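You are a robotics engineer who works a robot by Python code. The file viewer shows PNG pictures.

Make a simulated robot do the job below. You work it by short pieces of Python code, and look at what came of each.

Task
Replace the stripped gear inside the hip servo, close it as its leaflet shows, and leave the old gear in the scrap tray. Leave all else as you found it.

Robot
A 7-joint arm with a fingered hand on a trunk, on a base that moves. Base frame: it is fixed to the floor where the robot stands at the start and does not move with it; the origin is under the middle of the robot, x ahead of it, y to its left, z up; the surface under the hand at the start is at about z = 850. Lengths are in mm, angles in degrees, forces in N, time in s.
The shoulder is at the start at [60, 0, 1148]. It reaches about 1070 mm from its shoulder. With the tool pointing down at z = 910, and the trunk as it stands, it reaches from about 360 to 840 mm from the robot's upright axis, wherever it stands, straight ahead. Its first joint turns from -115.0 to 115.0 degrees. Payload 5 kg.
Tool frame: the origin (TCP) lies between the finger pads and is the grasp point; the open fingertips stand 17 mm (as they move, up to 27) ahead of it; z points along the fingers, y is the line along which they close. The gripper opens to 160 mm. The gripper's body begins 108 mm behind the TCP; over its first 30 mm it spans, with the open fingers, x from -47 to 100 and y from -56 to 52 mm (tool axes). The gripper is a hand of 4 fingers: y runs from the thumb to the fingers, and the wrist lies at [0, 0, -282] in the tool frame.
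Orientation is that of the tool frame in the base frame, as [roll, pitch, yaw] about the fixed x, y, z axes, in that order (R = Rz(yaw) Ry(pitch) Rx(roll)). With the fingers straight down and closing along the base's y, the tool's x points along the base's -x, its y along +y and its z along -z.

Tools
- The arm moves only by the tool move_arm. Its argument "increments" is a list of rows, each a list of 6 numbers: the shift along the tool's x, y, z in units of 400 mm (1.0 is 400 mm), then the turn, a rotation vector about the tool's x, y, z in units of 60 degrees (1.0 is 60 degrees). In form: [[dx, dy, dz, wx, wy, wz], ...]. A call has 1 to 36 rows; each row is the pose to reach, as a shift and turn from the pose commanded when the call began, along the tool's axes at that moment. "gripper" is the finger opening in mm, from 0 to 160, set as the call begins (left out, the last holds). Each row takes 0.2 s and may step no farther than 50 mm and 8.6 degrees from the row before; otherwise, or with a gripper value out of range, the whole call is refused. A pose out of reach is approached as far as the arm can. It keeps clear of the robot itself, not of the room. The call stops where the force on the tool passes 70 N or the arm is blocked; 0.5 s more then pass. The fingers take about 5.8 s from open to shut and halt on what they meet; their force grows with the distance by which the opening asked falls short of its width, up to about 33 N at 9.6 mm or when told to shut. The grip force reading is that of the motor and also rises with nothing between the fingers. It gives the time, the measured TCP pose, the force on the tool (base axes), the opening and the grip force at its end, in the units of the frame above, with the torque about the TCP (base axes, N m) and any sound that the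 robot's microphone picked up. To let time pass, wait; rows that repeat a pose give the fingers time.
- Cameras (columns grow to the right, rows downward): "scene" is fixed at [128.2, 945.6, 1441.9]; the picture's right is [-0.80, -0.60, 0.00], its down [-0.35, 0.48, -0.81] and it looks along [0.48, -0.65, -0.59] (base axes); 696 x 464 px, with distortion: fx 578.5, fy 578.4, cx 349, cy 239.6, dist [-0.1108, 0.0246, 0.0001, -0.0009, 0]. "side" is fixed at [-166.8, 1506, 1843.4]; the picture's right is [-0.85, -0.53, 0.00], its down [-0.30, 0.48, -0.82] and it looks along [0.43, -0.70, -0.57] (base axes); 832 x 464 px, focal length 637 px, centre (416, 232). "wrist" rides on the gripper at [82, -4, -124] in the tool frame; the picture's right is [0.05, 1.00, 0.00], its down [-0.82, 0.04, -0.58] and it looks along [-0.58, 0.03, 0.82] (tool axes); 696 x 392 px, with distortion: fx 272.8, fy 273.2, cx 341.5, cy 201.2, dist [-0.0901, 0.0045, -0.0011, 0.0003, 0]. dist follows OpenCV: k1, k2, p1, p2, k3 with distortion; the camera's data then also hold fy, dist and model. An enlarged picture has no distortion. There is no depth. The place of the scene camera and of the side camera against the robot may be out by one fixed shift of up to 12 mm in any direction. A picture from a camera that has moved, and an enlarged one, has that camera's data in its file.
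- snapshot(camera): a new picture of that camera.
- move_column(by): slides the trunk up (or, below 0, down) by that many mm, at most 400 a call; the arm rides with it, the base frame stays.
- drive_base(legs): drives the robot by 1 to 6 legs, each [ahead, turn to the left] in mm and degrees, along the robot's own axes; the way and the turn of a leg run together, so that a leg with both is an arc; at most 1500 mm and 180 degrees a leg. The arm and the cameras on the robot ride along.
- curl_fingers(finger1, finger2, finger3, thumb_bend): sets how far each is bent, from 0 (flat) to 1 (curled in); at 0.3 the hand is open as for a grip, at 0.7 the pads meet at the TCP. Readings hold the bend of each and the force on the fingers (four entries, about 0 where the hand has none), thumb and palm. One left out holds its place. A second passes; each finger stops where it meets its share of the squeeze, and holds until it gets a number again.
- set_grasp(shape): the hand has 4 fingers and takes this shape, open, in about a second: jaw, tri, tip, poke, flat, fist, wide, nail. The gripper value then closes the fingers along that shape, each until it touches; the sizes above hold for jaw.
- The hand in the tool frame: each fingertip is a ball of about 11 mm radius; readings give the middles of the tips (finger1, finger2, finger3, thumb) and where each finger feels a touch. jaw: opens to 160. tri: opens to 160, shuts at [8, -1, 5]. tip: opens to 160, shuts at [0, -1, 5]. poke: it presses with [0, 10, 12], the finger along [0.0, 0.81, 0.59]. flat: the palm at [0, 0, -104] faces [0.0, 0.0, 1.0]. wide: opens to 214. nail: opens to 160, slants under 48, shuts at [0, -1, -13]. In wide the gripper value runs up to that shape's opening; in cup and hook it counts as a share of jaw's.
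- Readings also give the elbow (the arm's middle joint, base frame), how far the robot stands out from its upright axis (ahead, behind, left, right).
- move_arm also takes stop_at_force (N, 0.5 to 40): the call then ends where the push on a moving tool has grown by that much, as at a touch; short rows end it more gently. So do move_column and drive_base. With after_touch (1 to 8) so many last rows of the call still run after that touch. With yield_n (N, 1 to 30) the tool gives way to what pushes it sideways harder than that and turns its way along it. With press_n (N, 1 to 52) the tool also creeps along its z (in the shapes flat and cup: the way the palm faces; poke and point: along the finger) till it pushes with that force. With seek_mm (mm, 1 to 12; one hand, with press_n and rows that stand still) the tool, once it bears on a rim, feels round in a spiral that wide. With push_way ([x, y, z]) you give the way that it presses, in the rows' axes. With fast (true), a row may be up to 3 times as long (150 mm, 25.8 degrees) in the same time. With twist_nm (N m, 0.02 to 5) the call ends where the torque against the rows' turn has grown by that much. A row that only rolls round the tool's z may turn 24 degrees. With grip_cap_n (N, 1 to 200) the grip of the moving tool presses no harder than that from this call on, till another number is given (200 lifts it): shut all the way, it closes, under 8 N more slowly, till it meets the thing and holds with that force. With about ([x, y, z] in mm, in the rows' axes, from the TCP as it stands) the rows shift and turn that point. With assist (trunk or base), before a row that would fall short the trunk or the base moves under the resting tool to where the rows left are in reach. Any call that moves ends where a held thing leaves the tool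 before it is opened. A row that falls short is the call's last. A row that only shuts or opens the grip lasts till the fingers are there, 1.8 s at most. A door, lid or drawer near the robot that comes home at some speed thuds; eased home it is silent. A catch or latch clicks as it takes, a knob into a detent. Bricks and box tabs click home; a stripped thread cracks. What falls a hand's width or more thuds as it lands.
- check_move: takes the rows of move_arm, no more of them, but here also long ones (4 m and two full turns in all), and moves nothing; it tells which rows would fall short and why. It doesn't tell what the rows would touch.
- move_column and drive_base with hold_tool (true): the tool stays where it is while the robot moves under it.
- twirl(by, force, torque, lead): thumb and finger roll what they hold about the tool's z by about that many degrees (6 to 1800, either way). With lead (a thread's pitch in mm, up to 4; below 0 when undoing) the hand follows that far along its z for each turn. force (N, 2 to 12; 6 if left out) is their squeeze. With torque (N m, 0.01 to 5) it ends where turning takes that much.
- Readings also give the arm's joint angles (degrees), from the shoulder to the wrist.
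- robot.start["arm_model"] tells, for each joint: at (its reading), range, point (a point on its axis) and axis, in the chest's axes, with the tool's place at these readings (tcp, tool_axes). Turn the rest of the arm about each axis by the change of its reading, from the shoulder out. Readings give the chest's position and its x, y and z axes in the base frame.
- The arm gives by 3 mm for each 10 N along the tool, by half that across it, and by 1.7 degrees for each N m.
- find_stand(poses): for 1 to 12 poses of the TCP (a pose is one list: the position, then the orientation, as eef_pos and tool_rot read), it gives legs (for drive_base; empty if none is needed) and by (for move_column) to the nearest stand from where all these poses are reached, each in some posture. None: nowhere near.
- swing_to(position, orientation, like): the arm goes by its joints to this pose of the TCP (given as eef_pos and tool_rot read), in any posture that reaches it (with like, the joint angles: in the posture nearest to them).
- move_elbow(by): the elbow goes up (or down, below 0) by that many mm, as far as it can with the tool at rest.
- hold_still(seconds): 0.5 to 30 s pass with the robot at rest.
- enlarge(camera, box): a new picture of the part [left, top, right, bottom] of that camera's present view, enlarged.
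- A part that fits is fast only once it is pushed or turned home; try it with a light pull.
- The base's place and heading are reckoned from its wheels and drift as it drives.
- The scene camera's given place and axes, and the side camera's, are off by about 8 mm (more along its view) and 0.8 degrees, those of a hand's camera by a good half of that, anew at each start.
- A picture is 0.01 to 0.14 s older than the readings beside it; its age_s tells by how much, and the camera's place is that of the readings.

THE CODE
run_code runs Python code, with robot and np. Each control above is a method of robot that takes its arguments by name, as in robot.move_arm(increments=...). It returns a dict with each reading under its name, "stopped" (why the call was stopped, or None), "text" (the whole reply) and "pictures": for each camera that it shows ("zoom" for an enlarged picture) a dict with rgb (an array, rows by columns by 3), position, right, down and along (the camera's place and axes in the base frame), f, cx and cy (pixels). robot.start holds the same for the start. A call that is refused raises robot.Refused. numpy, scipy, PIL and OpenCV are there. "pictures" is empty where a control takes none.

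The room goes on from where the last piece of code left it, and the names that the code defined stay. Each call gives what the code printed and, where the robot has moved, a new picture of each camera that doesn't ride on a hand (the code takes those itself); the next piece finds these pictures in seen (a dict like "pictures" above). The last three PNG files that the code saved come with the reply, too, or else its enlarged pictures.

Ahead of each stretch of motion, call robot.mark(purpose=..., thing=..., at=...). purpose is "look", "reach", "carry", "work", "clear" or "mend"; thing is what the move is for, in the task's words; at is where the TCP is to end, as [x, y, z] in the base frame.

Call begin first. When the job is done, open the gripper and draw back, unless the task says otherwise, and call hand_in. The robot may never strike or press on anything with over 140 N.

Request:
begin()

```text
The code runs in /workdir/runs/start0.
clock: 0.0
eef_pos: [540.7, 66.3, 1104.2]
tool_rot: [179.9, 0.0, -179.9]
wrist_force: [1.1, -0.9, 0.5]
ft_torque: [0.0, -0.02, 0.01]
grip_width: 159.9
finger_force: 0.1
shape: jaw
bend: [0.3, 0.3, 0.3, 0.3]
finger forces: [0.1, 0.1, 0.1, 0.1, 0.0, 0.0]
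fingertips: [[30.2, 90.0, 7.4], [-0.2, 90.2, 7.4], [-30.3, 90.1, 6.9], [-0.4, -91.7, 3.8]]
joint angles: [0.3, 11.3, 9.1, 104.5, -23.3, 75.9, -101.8]
elbow: [175.2, 5.6, 1519.7]
trunk travel left (down, up): [-757.0, 233.0]
robot x, y, heading: [2.8, 3.3, 0.1]
stands out: [594.0, 302.0, 345.0, 345.0]
chest position: [-0.9, 0.3, 1148.2]
chest axes: [[1.0, 0.0, 0.0], [0.0, 1.0, -0.0001], [0.0, 0.0001, 1.0]]
at 0 s; pictures: scene, side
```

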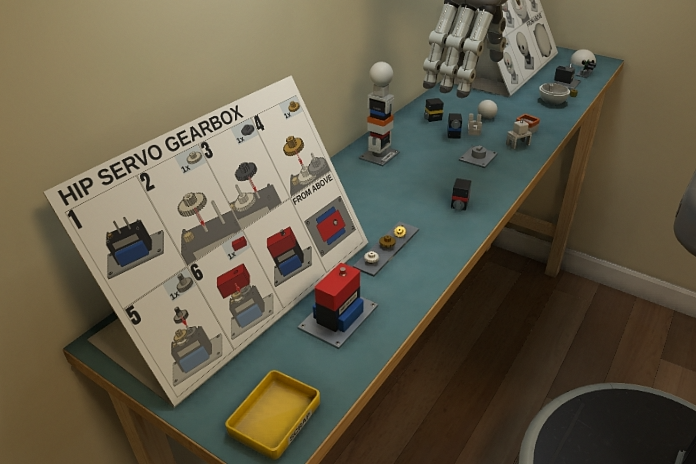

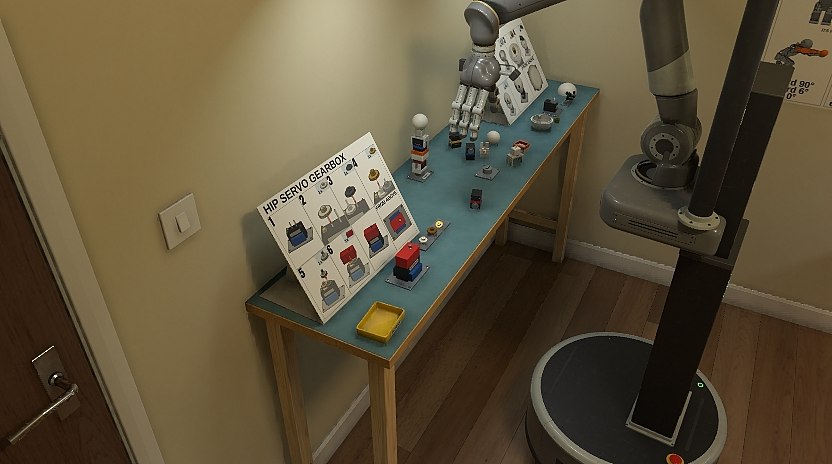

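```python
from PIL import Image
import cv2
def save(p, name):
    Image.fromarray(p['rgb']).save(name)
def zoom(cam, box, name):
    r = robot.enlarge(camera=cam, box=box)
    p = r['pictures']['zoom']
    save(p, name)
    return p
print(robot.start.keys())
print(robot.start['arm_model'])
z1=zoom('scene',[40,70,220,260],'a.png')
z2=zoom('scene',[160,70,340,260],'b.png')
z3=zoom('scene',[130,220,310,410],'c.png')
print(z1['rgb'].shape, {k:v for k,v in z1.items() if k!='rgb'})
```

```text
dict_keys(['stopped', 'text', 'clock', 'eef_pos', 'tool_rot', 'wrist_force', 'ft_torque', 'grip_width', 'finger_force', 'shape', 'bend', 'finger forces', 'fingertips', 'joint angles', 'elbow', 'trunk travel left (down, up)', 'robot x, y, heading', 'stands out', 'chest position', 'chest axes', 'pictures', 'arm_model'])
{'at': [0.29, 11.35, 9.13, 104.48, -23.28, 75.86, -101.77], 'range': [[-112.0, 112.0], [-18.0, 155.0], [-147.0, 147.0], [2.0, 147.0], [-164.0, 164.0], [-164.0, 164.0], [-172.0, 172.0]], 'point': [[60.0, -0.1, -99.9], [59.9, -0.1, 0.1], [82.8, -0.2, 113.9], [174.3, 5.6, 371.7], [303.3, 25.8, 352.8], [540.9, 65.7, 237.1], [540.9, 65.7, 167.1]], 'axis': [[0.0, 0.0001, -1.0], [0.0051, 1.0, 0.0001], [0.1967, -0.0011, 0.9805], [-0.1506, 0.9881, 0.0313], [0.8889, 0.1492, -0.4331], [0.1768, 0.8478, -0.5], [0.0002, 0.0001, -1.0]], 'slides': [False, False, False, False, False, False, False], 'tcp': [541.0, 65.7, -44.7], 'tool_axes': [[-1.0, 0.0, -0.0002], [0.0, 1.0, 0.0001], [0.0002, 0.0001, -1.0]]}
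(460, 696, 3) {'position': array([ 128.2,  945.6, 1441.9]), 'right': array([-0.802 , -0.5973,  0.    ]), 'down': array([-0.3542,  0.4756, -0.8052]), 'along': array([ 0.481 , -0.6458, -0.593 ]), 'f': 1345.0, 'cx': 872.5, 'cy': 410.7, 'age_s': 0.104}
at 0 s; pictures: a.png, b.png, c.png
```

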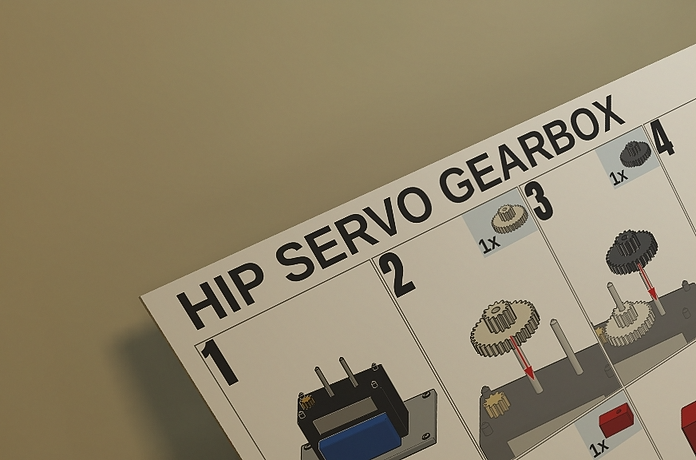

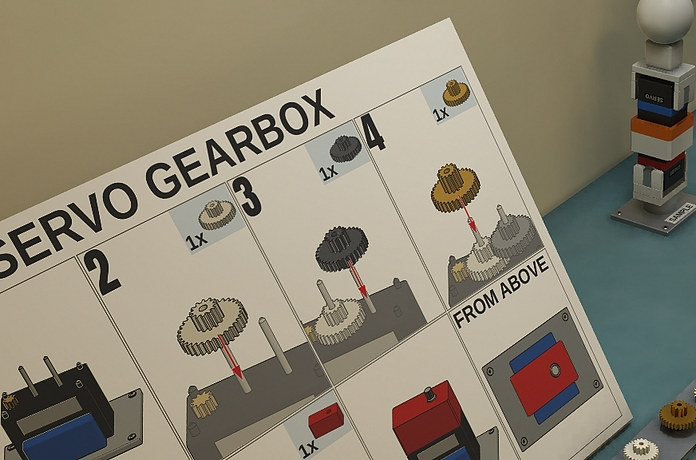

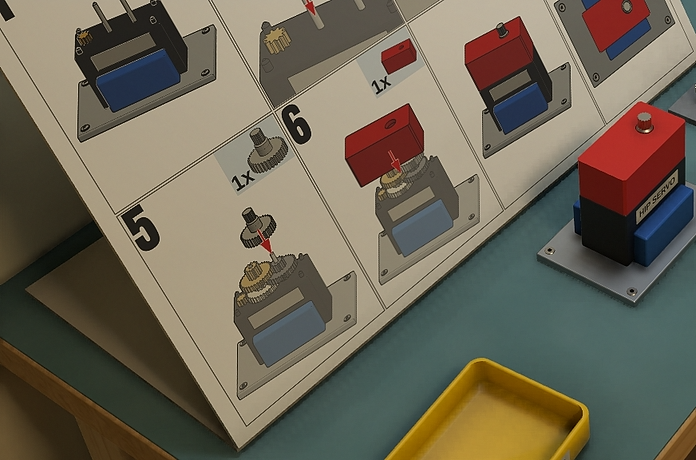

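```python
z1=zoom('scene',[335,210,451,287],'a.png')
z2=zoom('scene',[280,255,400,355],'b.png')
z3=zoom('side',[365,210,475,295],'c.png')
for z in (z1,z2,z3): print(z['rgb'].shape, {k:v for k,v in z.items() if k!='rgb'})
```

```text
(460, 696, 3) {'position': array([ 128.2,  945.6, 1441.9]), 'right': array([-0.802 , -0.5973,  0.    ]), 'down': array([-0.3542,  0.4756, -0.8052]), 'along': array([ 0.481 , -0.6458, -0.593 ]), 'f': 3439.2, 'cx': 84.9, 'cy': 176.5, 'age_s': 0.104}
(460, 696, 3) {'position': array([ 128.2,  945.6, 1441.9]), 'right': array([-0.802 , -0.5973,  0.    ]), 'down': array([-0.3542,  0.4756, -0.8052]), 'along': array([ 0.481 , -0.6458, -0.593 ]), 'f': 2643.4, 'cx': 389.2, 'cy': -70.6, 'age_s': 0.104}
(464, 832, 3) {'position': array([-166.8, 1506. , 1843.4]), 'right': array([-0.8491, -0.5283,  0.    ]), 'down': array([-0.3011,  0.4839, -0.8217]), 'along': array([ 0.4341, -0.6977, -0.5699]), 'f': 3479.5, 'cx': 394.2, 'cy': 120.1, 'age_s': 0.12}
at 0 s; pictures: a.png, b.png, c.png
```

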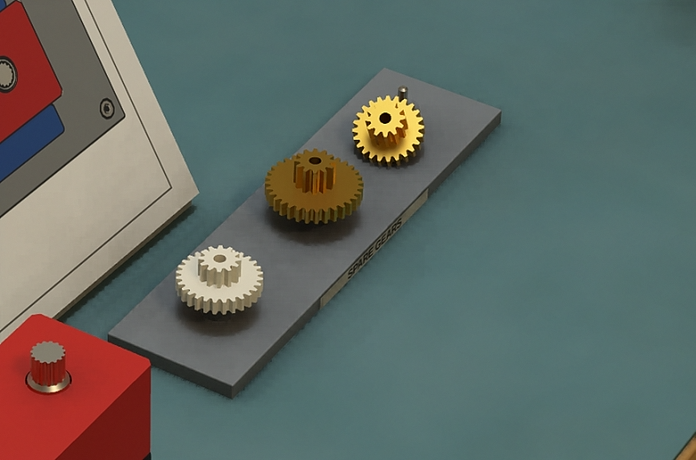

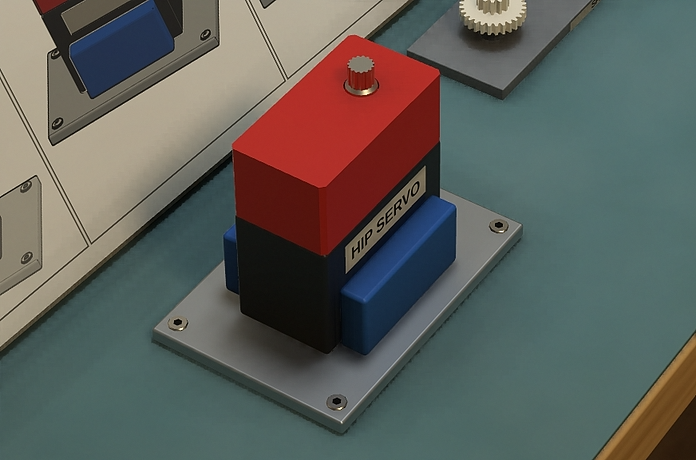

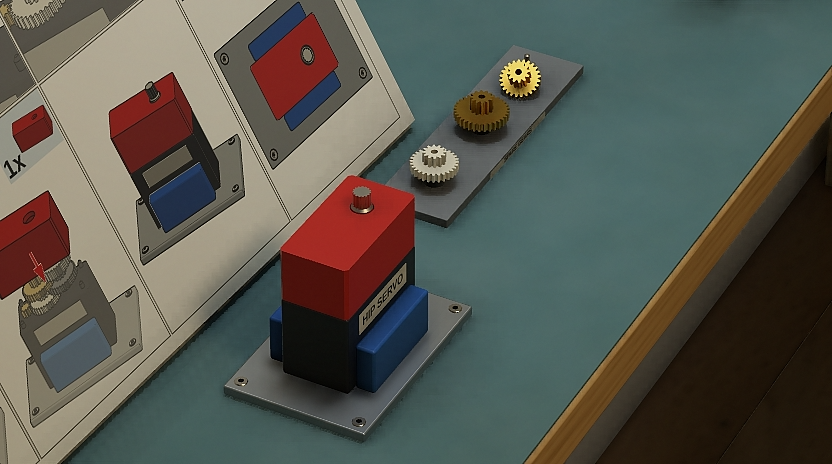

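```python
zoom('scene',[165,140,281,260],'a.png')
zoom('scene',[225,95,341,215],'b.png')
zoom('scene',[150,260,266,380],'c.png')
```

```text
at 0 s; pictures: a.png, b.png, c.png
```

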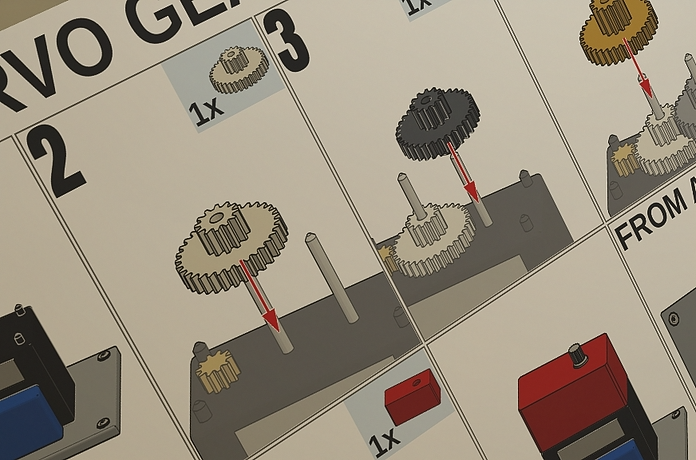

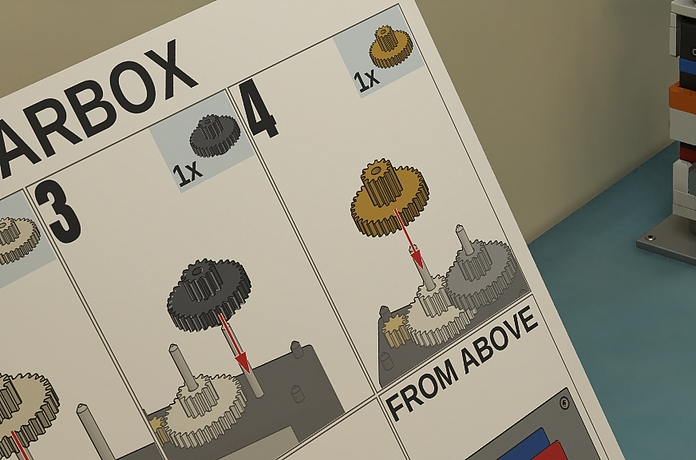

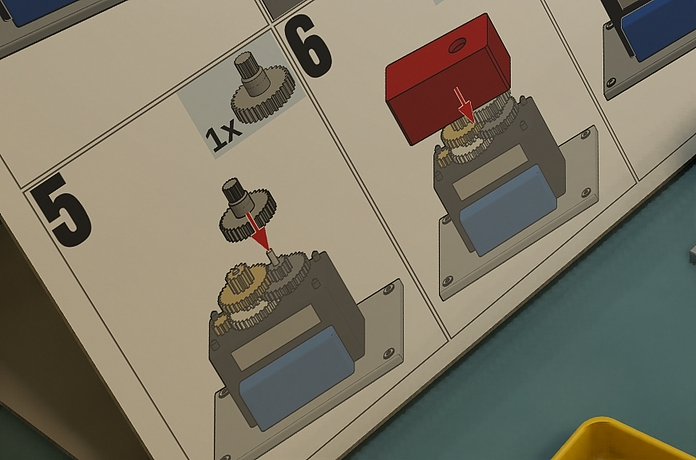

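```python
def ray(p,u,v):
    d = np.array(p['along'])+np.array(p['right'])*(u-p['cx'])/p['f']+np.array(p['down'])*(v-p['cy'])/p.get('fy',p['f'])
    return np.array(p['position'],float), d/np.linalg.norm(d)
def onz(p,u,v,z):
    o,d=ray(p,u,v); return o+d*(z-o[2])/d[2]
def proj(p,X):
    q=np.array(X,float)-np.array(p['position'])
    a=q@np.array(p['along'])
    return np.array([p['cx']+p['f']*(q@np.array(p['right']))/a, p['cy']+p.get('fy',p['f'])*(q@np.array(p['down']))/a])
def tri(obs):
    A=np.zeros((3,3));b=np.zeros(3)
    for p,u,v in obs:
        o,d=ray(p,u,v);M=np.eye(3)-np.outer(d,d);A+=M;b+=M@o
    X=np.linalg.solve(A,b)
    res=[np.linalg.norm(np.cross(X-ray(p,u,v)[0],ray(p,u,v)[1])) for p,u,v in obs]
    return X,res
np.set_printoptions(precision=1,suppress=True)
print('plate corners')
for a,b in [((152,330),(224,388)),((343,425),(364,433)),((522,224),(472,305))]:
    print(onz(z2,*a,854), onz(z3,*b,854), tri([(z2,*a),(z3,*b)]))
print('lid top')
for a,b in [((232,146),(280,251)),((325,189),(346,271)),((441,68),(415,194)),((356,34),(351,175)),((360,64),(362,192))]:
    print(onz(z2,*a,930), onz(z3,*b,930), tri([(z2,*a),(z3,*b)]))
print('spare')
for a,b in [((219,258),(434,152)),((315,160),(481,96)),((385,118),(519,72)),((403,89),(527,56)),((232,387),(446,219)),((500,110),(583,66)),((385,68),(516,45))]:
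    print(onz(z1,*a,860), onz(z3,*b,860), tri([(z1,*a),(z3,*b)]))
z4=zoom('scene',[215,360,335,464],'a.png')
z5=zoom('side',[340,285,430,350],'b.png')
r=robot.snapshot(camera='wrist'); w0=r['pictures']['wrist']; save(w0,'c.png'); print({k:v for k,v in w0.items() if k!='rgb'})
```

```text
plate corners
[538.7 517.9 854. ] [540.2 514.4 854. ] (array([531.4, 526.1, 865.4]), [np.float64(0.5343652639422526), np.float64(0.5343652639421658)])
[466.9 514.  854. ] [470.1 507.7 854. ] (array([454.8, 530.5, 876.5]), [np.float64(0.7261471498006996), np.float64(0.7261471498006028)])
[473.7 409.3 854. ] [476.8 403.3 854. ] (array([457. , 436.2, 883.5]), [np.float64(0.5674051129425284), np.float64(0.5674051129424423)])
lid top
[516.3 501.8 930. ] [518.3 499.3 930. ] (array([512.7, 506.7, 936.1]), [np.float64(0.7984791007404036), np.float64(0.7984791007399835)])
[482.9 500.3 930. ] [486.  496.3 930. ] (array([475.4, 511.1, 942.9]), [np.float64(1.1764691274465957), np.float64(1.176469127446524)])
[488.2 435.8 930. ] [490.4 432.1 930. ] (array([477.5, 452. , 946.5]), [np.float64(0.8101192815170083), np.float64(0.8101192815169945)])
[519.  438.1 930. ] [522.5 434.9 930. ] (array([515.9, 443.5, 936.4]), [np.float64(1.4311500457796225), np.float64(1.431150045779665)])
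[509.2 449.1 930. ] [511.4 443.3 930. ] (array([492.6, 471.5, 953.7]), [np.float64(0.9027984363819427), np.float64(0.9027984363817443)])
spare
[547.8 320.2 860. ] [551.3 315.  860. ] (array([529.9, 348.6, 887.1]), [np.float64(1.3122481921702496), np.float64(1.3122481921700662)])
[552. 266. 860.] [556.5 261.1 860. ] (array([533.4, 298.3, 888.5]), [np.float64(1.7662459414681295), np.float64(1.7662459414679772)])
[547.1 236.4 860. ] [551.2 232.4 860. ] (array([525.8, 275. , 892.2]), [np.float64(1.546669514916433), np.float64(1.546669514916328)])
[550.8 220.8 860. ] [555.1 217.7 860. ] (array([538.1, 245.3, 880.4]), [np.float64(1.6685789464958714), np.float64(1.668578946495862)])
[513.3 363.7 860. ] [517.6 359.2 860. ] (array([500.3, 385.8, 882.4]), [np.float64(1.5418843854608164), np.float64(1.541884385460762)])
[522.3 212.9 860. ] [526.4 210.6 860. ] (array([486.1, 283.1, 915.4]), [np.float64(1.3569650278304235), np.float64(1.3569650278302525)])
[561.  214.7 860. ] [565.  211.9 860. ] (array([557.4, 223. , 867.5]), [np.float64(1.5775952730875549), np.float64(1.5775952730876588)])
{'position': array([ 460.3,   63. , 1228.3]), 'right': array([-0.1,  1. ,  0. ]), 'down': array([0.8, 0. , 0.6]), 'along': array([ 0.6,  0. , -0.8]), 'f': 272.8, 'cx': 341.5, 'cy': 201.2, 'fy': 273.2, 'dist': array([-0.1,  0. , -0. ,  0. ,  0. ]), 'model': 'radial', 'age_s': 0.118}
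at 0 s; pictures: a.png, b.png, c.png
```

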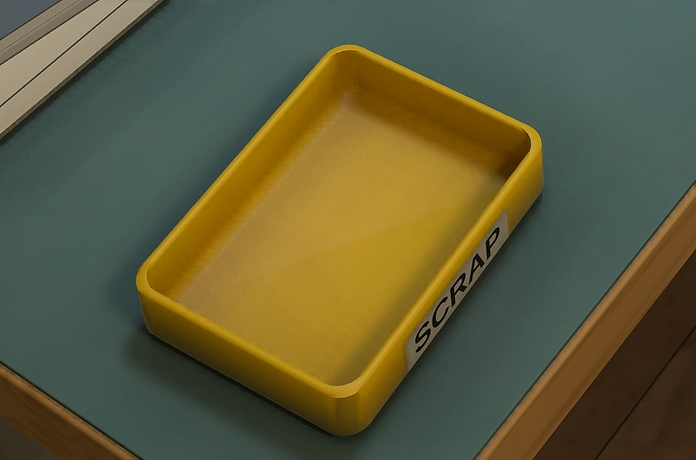

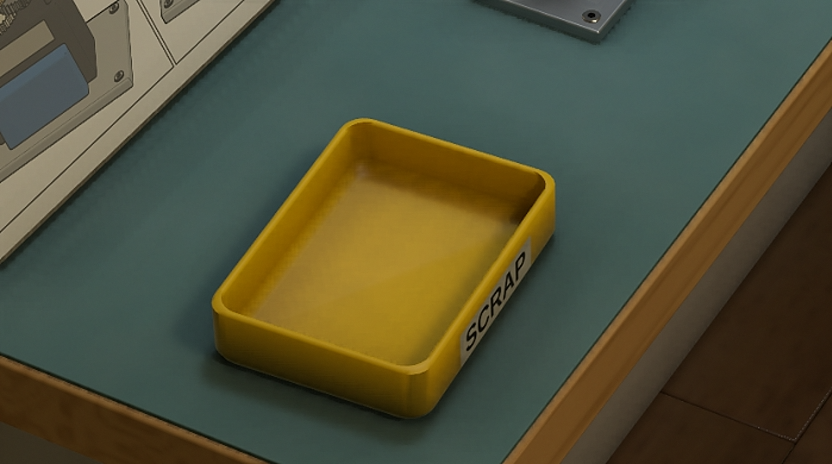

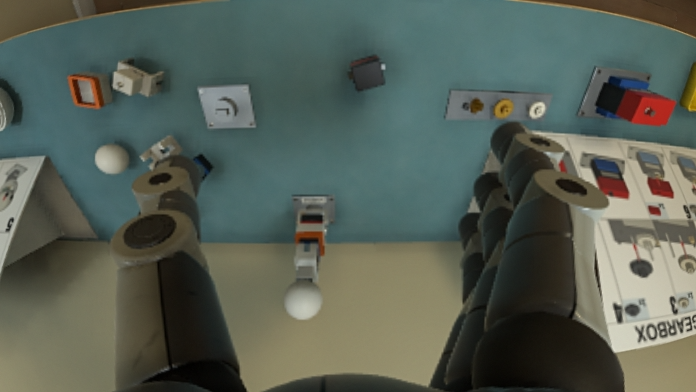

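```python
np.set_printoptions(precision=3,suppress=True)
wa=zoom('wrist',[440,75,556,140],'a.png')
wb=zoom('wrist',[570,60,686,135],'b.png')
wc=zoom('wrist',[480,110,696,392],'c.png')
for z in (wa,wb,wc): print({k:v for k,v in z.items() if k!='rgb'})
print({k:v for k,v in w0.items() if k!='rgb'})
```

```text
{'position': array([ 460.3,   63. , 1228.3]), 'right': array([-0.052,  0.999,  0.   ]), 'down': array([0.815, 0.043, 0.578]), 'along': array([ 0.577,  0.03 , -0.816]), 'f': 1419.3, 'cx': -519.9, 'cy': 712.6, 'age_s': 0.118}
{'position': array([ 460.3,   63. , 1228.3]), 'right': array([-0.052,  0.999,  0.   ]), 'down': array([0.815, 0.043, 0.578]), 'along': array([ 0.577,  0.03 , -0.816]), 'f': 919.5, 'cx': -832.7, 'cy': 625.5, 'age_s': 0.118}
{'position': array([ 460.3,   63. , 1228.3]), 'right': array([-0.052,  0.999,  0.   ]), 'down': array([0.815, 0.043, 0.578]), 'along': array([ 0.577,  0.03 , -0.816]), 'f': 261.1, 'cx': 23.9, 'cy': 111.9, 'age_s': 0.118}
{'position': array([ 460.3,   63. , 1228.3]), 'right': array([-0.052,  0.999,  0.   ]), 'down': array([0.815, 0.043, 0.578]), 'along': array([ 0.577,  0.03 , -0.816]), 'f': 272.8, 'cx': 341.5, 'cy': 201.2, 'fy': 273.2, 'dist': array([-0.09 ,  0.004, -0.001,  0.   ,  0.   ]), 'model': 'radial', 'age_s': 0.118}
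at 0 s; pictures: a.png, b.png, c.png
```

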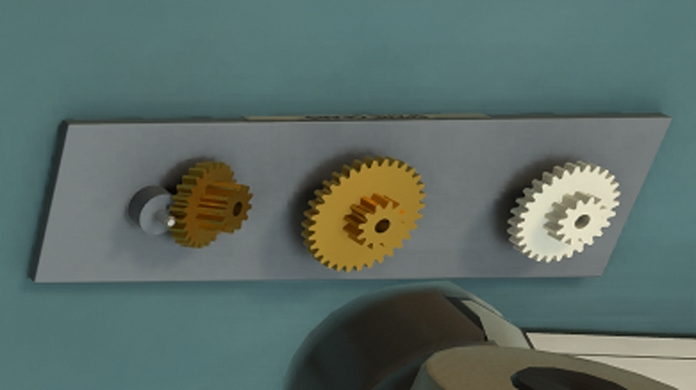

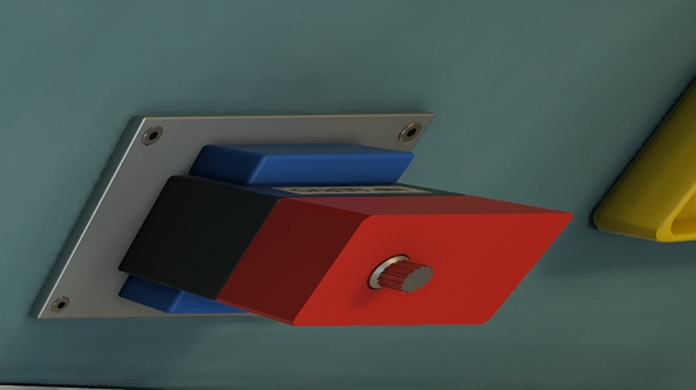

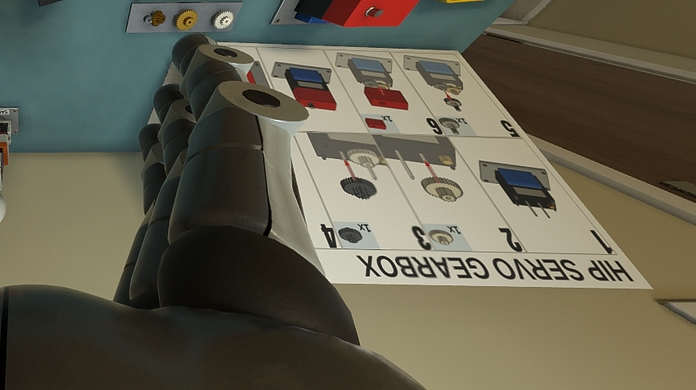

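```python
np.set_printoptions(precision=1,suppress=True)
def T(name,*obs):
    X,res=tri(obs); print(name,X,np.round(res,1)); return X
T('white top',(z1,219,258),(wa,583,221),(z3,434,152))
T('brass top',(z1,315,160),(wa,382,226),(z3,481,96))
T('small top',(z1,385,118),(wa,237,208),(z3,519,72))
T('peg top',(z1,403,89),(wa,171,221),(z3,527,56))
T('sp corner',(z1,232,387),(wa,671,117))
T('sp corner',(z1,500,110),(wa,68,124))
T('sp corner',(z1,385,68),(wa,36,281))
T('sp corner',(z1,108,335),(wa,603,274))
T('lid',(z2,232,146),(wb,484,324))
T('lid',(z2,325,189),(wb,573,212))
T('lid',(z2,441,68),(wb,366,215))
T('lid',(z2,356,34),(wb,292,325))
T('shaft',(z2,360,64),(wb,417,279))
T('screw',(z2,498,226),(wb,152,135))
T('screw',(z2,337,402),(wb,411,132))
zoom('scene',[385,218,415,243],'a.png')
zoom('wrist',[458,92,492,120],'b.png')
```

```text
white top [542.1 334.6 875.4] [4.4 6.4 2.2]
brass top [545.  284.6 877.9] [5.  6.5 1.8]
small top [543.5 250.5 873.3] [4.9 6.8 2.1]
peg top [547.3 235.4 873.3] [5.1 6.9 1.9]
sp corner [522.1 359.2 856.1] [5.5 5.5]
sp corner [530.3 210.1 858.3] [6.2 6.2]
sp corner [568.7 212.5 859.4] [6.2 6.2]
sp corner [560.9 361.5 856.9] [5.2 5.2]
lid [526.5 495.9 924.4] [4.8 4.8]
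lid [492.7 494.3 923.9] [4.7 4.7]
lid [496.8 430.3 925.3] [4.5 4.5]
lid [529.2 432.1 925.3] [5.5 5.5]
shaft [512.5 451.  933.1] [4.7 4.7]
screw [483.8 416.6 856.2] [5.2 5.2]
screw [478.4 509.  855.9] [4.9 4.9]
at 0 s; pictures: a.png, b.png
```

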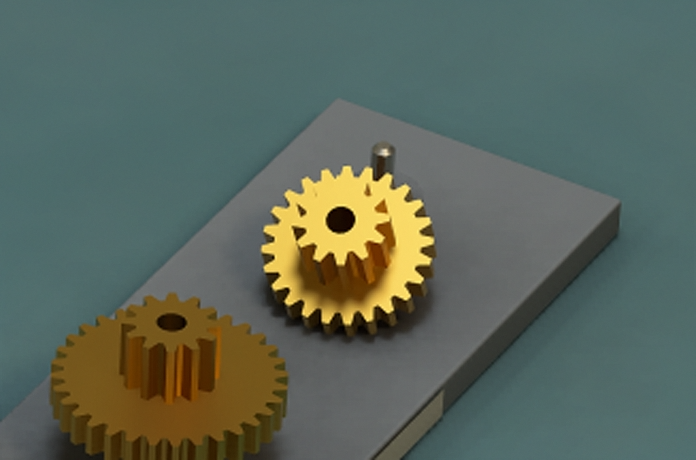

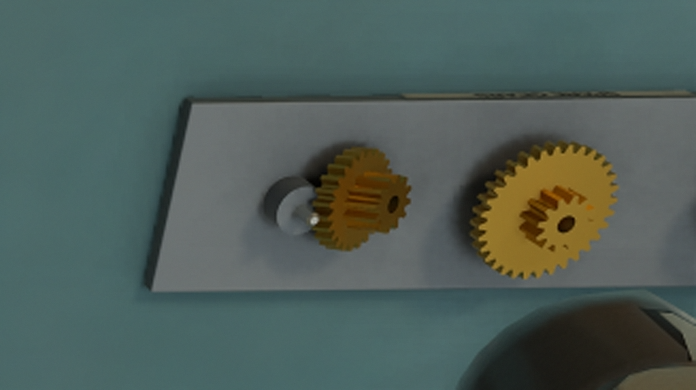

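```python
ha=zoom('scene',[410,20,526,105],'a.png')
hb=zoom('side',[425,60,525,150],'b.png')
hc=zoom('wrist',[100,110,260,260],'c.png')
sc=robot.start['pictures']['scene']; sd=robot.start['pictures']['side']
def und(p,u,v):
    if 'dist' not in p: return u,v
    K=np.array([[p['f'],0,p['cx']],[0,p.get('fy',p['f']),p['cy']],[0,0,1]])
    q=cv2.undistortPointsIter(np.array([[[u,v]]],float),K,np.array(p['dist'],float),None,K,(cv2.TERM_CRITERIA_COUNT,100,0))
    return q[0,0]
print('leaflet bottom',onz(sc,*und(sc,174,408),850),onz(sc,*und(sc,368,243),850))
print('leaflet bottom',onz(sd,323,324,850),onz(sd,421,233,850))
T('leaf top',(sc,*und(sc,44,191)),(wc,652,289))
T('leaf top',(sc,*und(sc,44,191)),(sd,257,208))
T('leaf top2',(sc,*und(sc,291,75)),(sd,369,132))
print('tray',[onz(z4,*q,872) for q in [(345,38),(548,135),(345,405),(128,288)]])
print('table edge',onz(z4,690,185,850),onz(z4,485,455,850),onz(z4,5,365,850))
```

```text
leaflet bottom [571.5 717.5 850. ] [576.4 289.4 850. ]
leaflet bottom [575.6 711.3 850. ] [575.8 286.7 850. ]
leaf top [ 726.1  717.2 1113.9] [1.9 1.9]
leaf top [ 718.   719.7 1117. ] [0.8 0.8]
leaf top2 [ 739.6  281.2 1108.7] [0.5 0.5]
tray [array([501.5, 606.7, 872. ]), array([429.8, 598.4, 872. ]), array([417.4, 697.7, 872. ]), array([488.9, 706.7, 872. ])]
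table edge [396.6 574.3 850. ] [388.7 676.9 850. ] [511.6 734.7 850. ]
at 0 s; pictures: a.png, b.png, c.png
```

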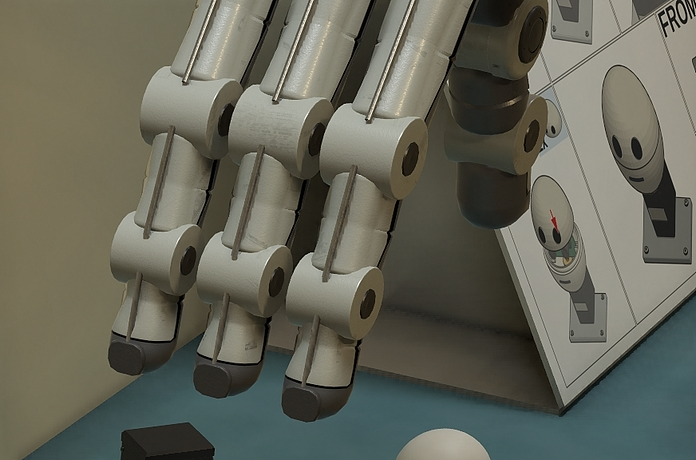

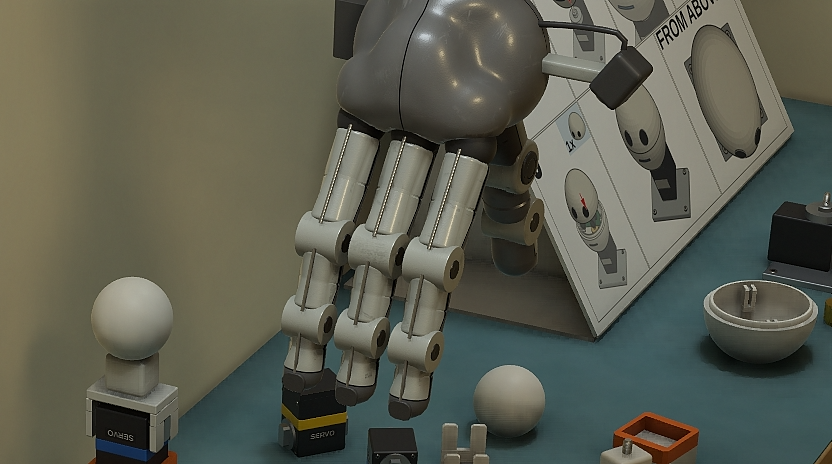

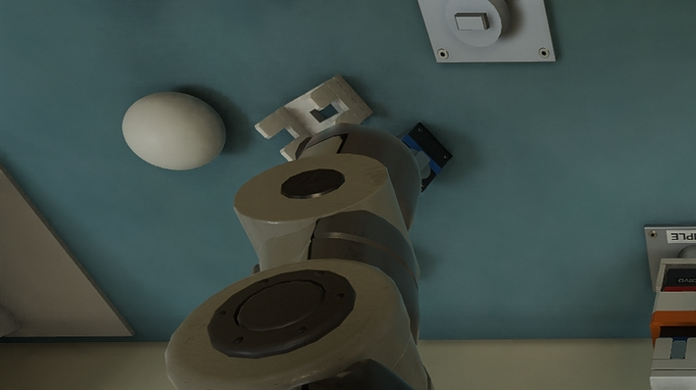

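```python
from scipy.spatial.transform import Rotation as Rot, Slerp
state={'r':robot.start}
def pose(r=None):
    r=r or state['r']
    return np.array(r['eef_pos'],float), Rot.from_euler('xyz',r['tool_rot'],degrees=True).as_matrix()
R0=np.array([[-1,0,0],[0,1,0],[0,0,-1.]])
def Ryaw(a): return Rot.from_euler('z',a,degrees=True).as_matrix()@R0
def row(P,R,p0,Rc):
    return list(Rc.T@(np.array(P,float)-p0)/400)+list(Rot.from_matrix(Rc.T@R).as_rotvec(degrees=True)/60)
p0,Rc=pose()
for yaw in (87,70,55):
    pts=[(525,270,1040),(511,463,980),(511,463,918),(511,463,980),(450,360,950),(450,360,870),(545,285,930),(545,285,880),(542,335,880),(511,463,960),(465,645,900)]
    r=robot.check_move(increments=[row(P,Ryaw(yaw if i else yaw*0.6),p0,Rc) for i,P in enumerate(pts)])
    print(yaw,r['text'])
```

```text
87 every row is in reach
fingertips at the last pose, as now bent (base frame): [[375.0, 619.0, 891.0], [376.0, 649.0, 891.0], [378.0, 679.0, 891.0], [558.0, 639.0, 894.0]]
70 every row is in reach
fingertips at the last pose, as now bent (base frame): [[372.0, 647.0, 891.0], [382.0, 675.0, 891.0], [392.0, 703.0, 891.0], [553.0, 613.0, 894.0]]
55 every row is in reach
fingertips at the last pose, as now bent (base frame): [[375.0, 672.0, 891.0], [393.0, 696.0, 891.0], [410.0, 721.0, 891.0], [542.0, 591.0, 894.0]]
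at 0 s; pictures: scene, side
```

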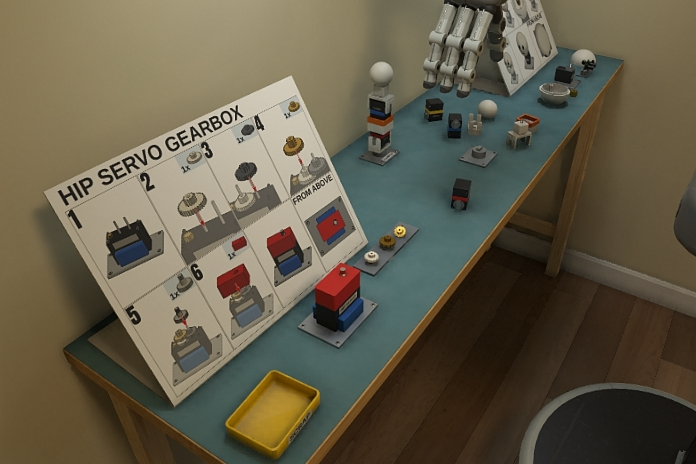

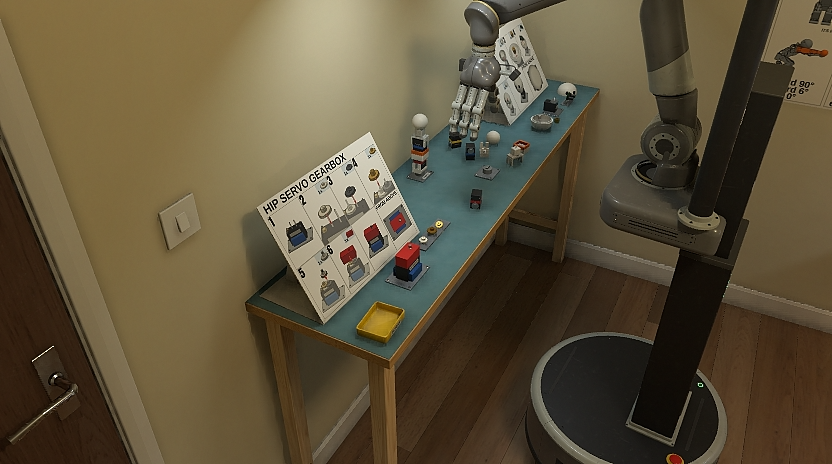

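```python
def path_rows(wps, step=35., astep=7., blend=25., tail=0):
    """wps: list of (P,R). rounded polyline with ease in/out, rows relative to the present pose"""
    p0,Rc=pose()
    Ps=[p0]+[np.array(w[0],float) for w in wps]; Rs=[Rc]+[w[1] for w in wps]
    # dense polyline with rounded corners
    D=[Ps[0]];U=[0.]
    n=len(Ps)
    for i in range(1,n):
        a,b=Ps[i-1],Ps[i]; L=np.linalg.norm(b-a)+1e-9
        if i<n-1:
            c=Ps[i+1];L2=np.linalg.norm(c-b)+1e-9
            bl=blend[i-1] if isinstance(blend,(list,tuple)) else blend
            d1=min(bl,L*0.5);d2=min(bl,L2*0.5)
            s=b-(b-a)/L*d1;e=b+(c-b)/L2*d2
            for t in np.linspace(0,1,15):
                D.append((1-t)**2*s+2*t*(1-t)*b+t*t*e);U.append((1-t)*(i-d1/L)+t*(i+d2/L2))
        else:
            D.append(b);U.append(float(i))
    D=np.array(D);U=np.clip(np.array(U),0,n-1)
    sl=Slerp(np.arange(n),Rot.from_matrix(Rs)); RR=sl(U)
    cost=np.maximum(np.linalg.norm(np.diff(D,axis=0),axis=1)/step,np.degrees((RR[:-1].inv()*RR[1:]).magnitude())/astep)+1e-9
    S=np.r_[0,np.cumsum(cost)];tot=S[-1]
    N=1
    while True:
        w=np.array([min(1,(k+1)/2.5,(N-k)/3.) for k in range(N)])
        if w.sum()>=tot: break
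        N+=1
    s=np.cumsum(w)/w.sum()*tot
    rows=[row([np.interp(x,S,D[:,k]) for k in range(3)],sl(min(np.interp(x,S,U),n-1)).as_matrix(),p0,Rc) for x in s]
    return rows+[rows[-1]]*tail
def show(r):
    for k in ('stopped','clock','eef_pos','tool_rot','wrist_force','ft_torque','grip_width','finger_force','finger forces','fingertips','joint angles'):
        print(k,r.get(k),end='; ')
    print()
    known=set(robot.start.keys())
    for k in r:
        if k not in known: print('  ',k,r[k])
def go(wps,step=35.,astep=7.,blend=25.,tail=0,**kw):
    rows=path_rows(wps,step,astep,blend,tail)
    r=robot.move_arm(increments=[[float(x) for x in q] for q in rows],**kw)
    state['r']=r; print(len(rows),'rows'); show(r); return r
def wrist(name=None):
    p=robot.snapshot(camera='wrist')['pictures']['wrist']
    if name: save(p,name)
    return p
def projd(p,X):
    q=np.array(X,float)-np.array(p['position']); a=q@np.array(p['along'])
    x=(q@np.array(p['right']))/a;y=(q@np.array(p['down']))/a
    if 'dist' in p:
        k1,k2,p1,p2,k3=p['dist'];r2=x*x+y*y;s=1+k1*r2+k2*r2*r2+k3*r2**3
        x,y=x*s+2*p1*x*y+p2*(r2+2*x*x),y*s+p1*(r2+2*y*y)+2*p2*x*y
    return np.array([p['cx']+p['f']*x,p['cy']+p.get('fy',p['f'])*y])
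def zat(cam,X,w,name=None):
    p=robot.snapshot(camera=cam)['pictures'][cam]
    H,W=p['rgb'].shape[:2]
    u,v=projd(p,X);h=w*H/W
    l=int(round(np.clip(u-w/2,0,W-w)));t=int(round(np.clip(v-h/2,0,H-h)))
    z=robot.enlarge(camera=cam,box=[l,t,int(l+w),int(t+h)])['pictures']['zoom']
    z['pose']=pose(); z['cam']=cam
    if name: save(z,name)
    return z
for z in (wa,wb,wc,hc): z['pose']=pose(); z['cam']='wrist'
robot.mark(purpose='reach',thing='hip servo lid',at=[511,463,918])
r=go([((525,300,1010),Ryaw(55))],gripper=70)
print(r['text'])
w1=wrist('a.png')
w1a=zat('wrist',(545,285,868),230,'b.png')
w1b=zat('wrist',(511,463,900),160,'c.png')
```

```text
10 rows
stopped None; clock 2.5; eef_pos [524.6, 300.5, 1010.5]; tool_rot [-179.8, -0.1, -124.9]; wrist_force [0.1, -0.1, -0.2]; ft_torque [0.0, 0.02, 0.01]; grip_width 68.9; finger_force 0.0; finger forces [0.1, 0.0, 0.0, 0.0, 0.0, 0.0]; fingertips [[30.2, 45.7, 6.0], [-0.4, 45.1, 6.2], [-29.6, 45.1, 6.2], [-0.5, -46.7, 5.4]]; joint angles [-15.0, 27.9, 23.3, 97.9, -31.4, 66.7, -120.2]; 
   joints allow a turn about the tool's z of [360.0, -60.0]
clock: 2.5
eef_pos: [524.6, 300.5, 1010.5]
tool_rot: [-179.8, -0.1, -124.9]
wrist_force: [0.1, -0.1, -0.2]
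ft_torque: [0.0, 0.02, 0.01]
grip_width: 68.9
finger_force: 0.0
shape: jaw
bend: [0.53, 0.53, 0.53, 0.53]
finger forces: [0.1, 0.0, 0.0, 0.0, 0.0, 0.0]
fingertips: [[30.2, 45.7, 6.0], [-0.4, 45.1, 6.2], [-29.6, 45.1, 6.2], [-0.5, -46.7, 5.4]]
joint angles: [-15.0, 27.9, 23.3, 97.9, -31.4, 66.7, -120.2]
elbow: [264.3, 68.7, 1474.1]
joints allow a turn about the tool's z of: [360.0, -60.0]
trunk travel left (down, up): [-757.0, 233.0]
robot x, y, heading: [2.8, 3.3, 0.1]
stands out: [608.0, 302.0, 386.0, 345.0]
chest position: [-1.0, 0.2, 1148.2]
chest axes: [[1.0, 0.0, 0.0], [0.0, 1.0, 0.0], [0.0, 0.0, 1.0]]
at 2 s; pictures: scene, side, a.png, b.png, c.png
```

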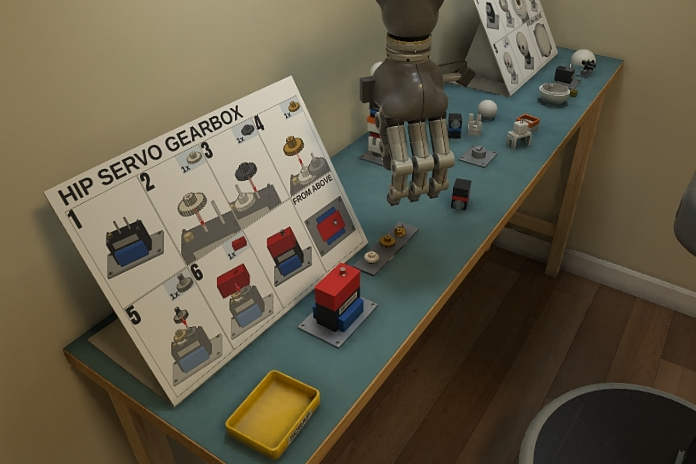

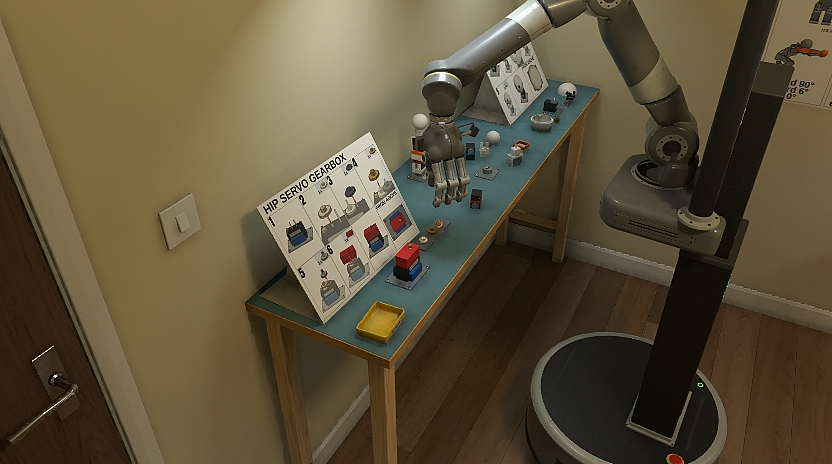

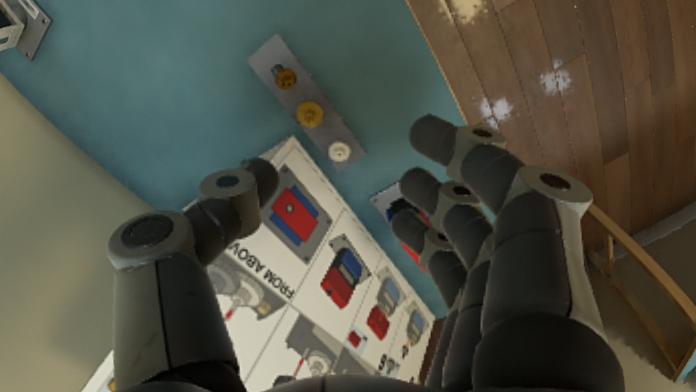

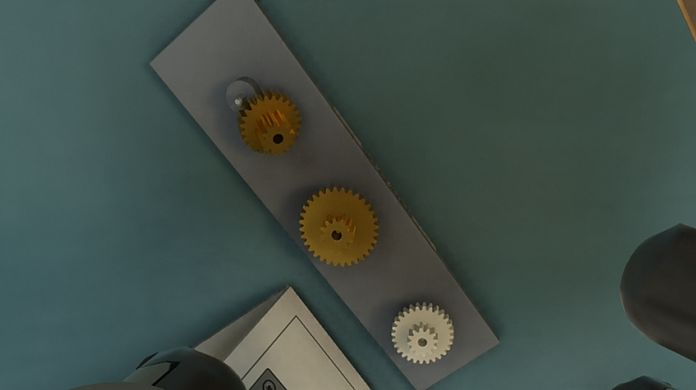

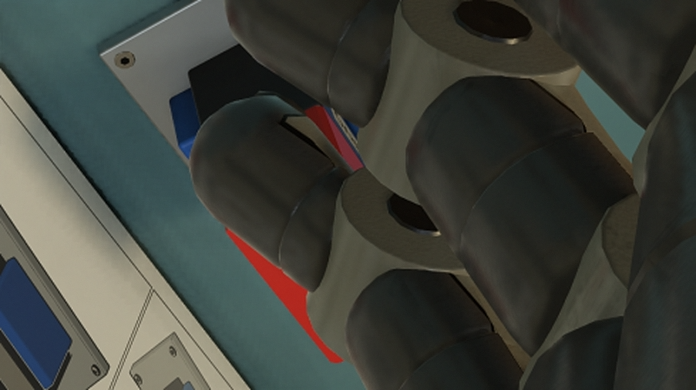

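```python
Xw=T('white top',(wa,583,221),(w1a,422,342))
Xb=T('brass top',(wa,382,226),(w1a,336.5,235.5))
Xs=T('small top',(wa,237,208),(w1a,278,139))
T('peg top',(wa,171,221),(w1a,238,102))
T('corner',(wa,36,281),(w1a,150,64))
T('corner',(wa,671,117),(w1a,500,342))
T('screw',(wb,59,304),(w1b,124,61))
w1w=zat('wrist',Xw-[0,0,5],60,'a.png')
w1g=zat('wrist',Xb-[0,0,5],60,'b.png')
w1s=zat('wrist',Xs-[0,0,5],60,'c.png')
print(w1w['f'],w1g['f'],w1s['f'])
```

```text
white top [549.  336.2 877.9] [1.2 1.2]
brass top [552.6 287.7 878.2] [1.1 1.1]
small top [551.6 253.7 873.1] [1.2 1.2]
peg top [555.4 238.5 873.2] [1.2 1.2]
corner [576.2 215.3 859.1] [1.1 1.1]
corner [528.1 360.6 858. ] [1.1 1.1]
screw [549.1 420.  859.4] [1.4 1.4]
1693.9 1693.9 1693.9
at 2 s; pictures: a.png, b.png, c.png
```

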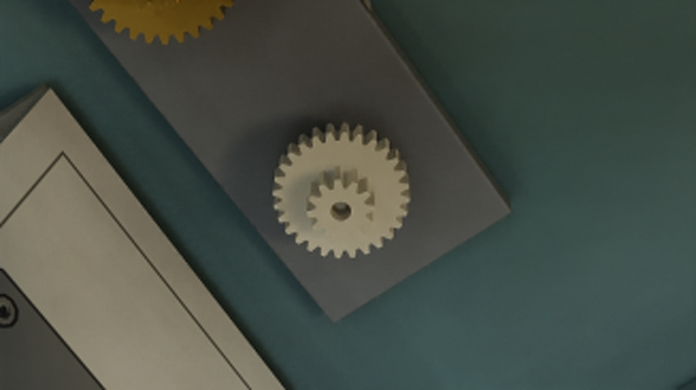

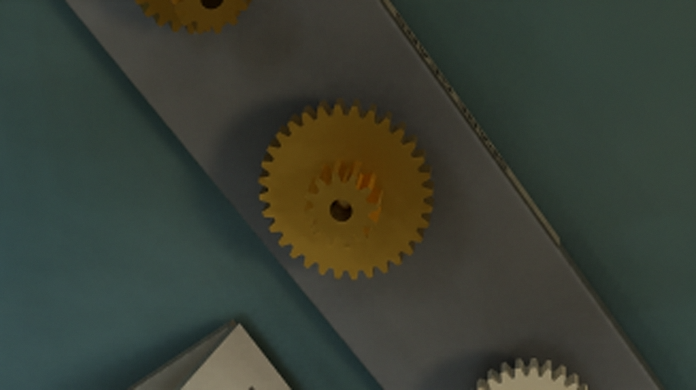

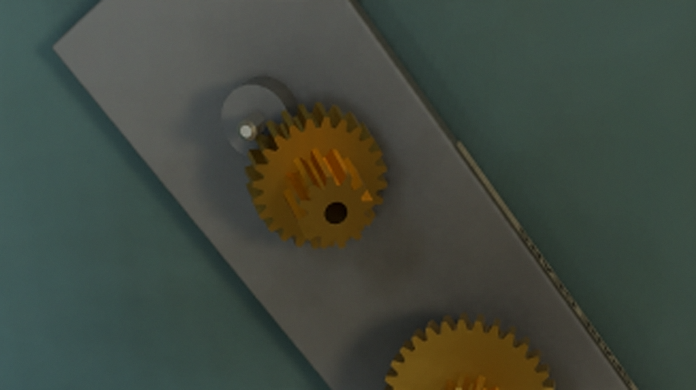

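```python
r=go([((516,464,968),Ryaw(87))])
w2=wrist('a.png')
w2a=zat('wrist',(516,455,915),240,'b.png')
w2b=zat('wrist',(545,345,868),200,'c.png')
```

```text
7 rows
stopped None; clock 4.4; eef_pos [517.5, 463.7, 967.5]; tool_rot [-179.9, 0.1, -93.2]; wrist_force [-0.3, 0.1, 0.0]; ft_torque [0.03, -0.04, 0.01]; grip_width 69.7; finger_force 0.0; finger forces [0.0, 0.1, 0.0, 0.0, 0.0, 0.0]; fingertips [[30.2, 45.7, 6.0], [-0.4, 45.1, 6.2], [-29.6, 45.1, 6.2], [0.7, -46.5, 4.1]]; joint angles [-28.0, 45.1, 27.9, 77.4, -42.6, 73.8, -138.3]; 
   joints allow a turn about the tool's z of [360.0, -40.0]
at 4 s; pictures: scene, side, a.png, b.png, c.png
```

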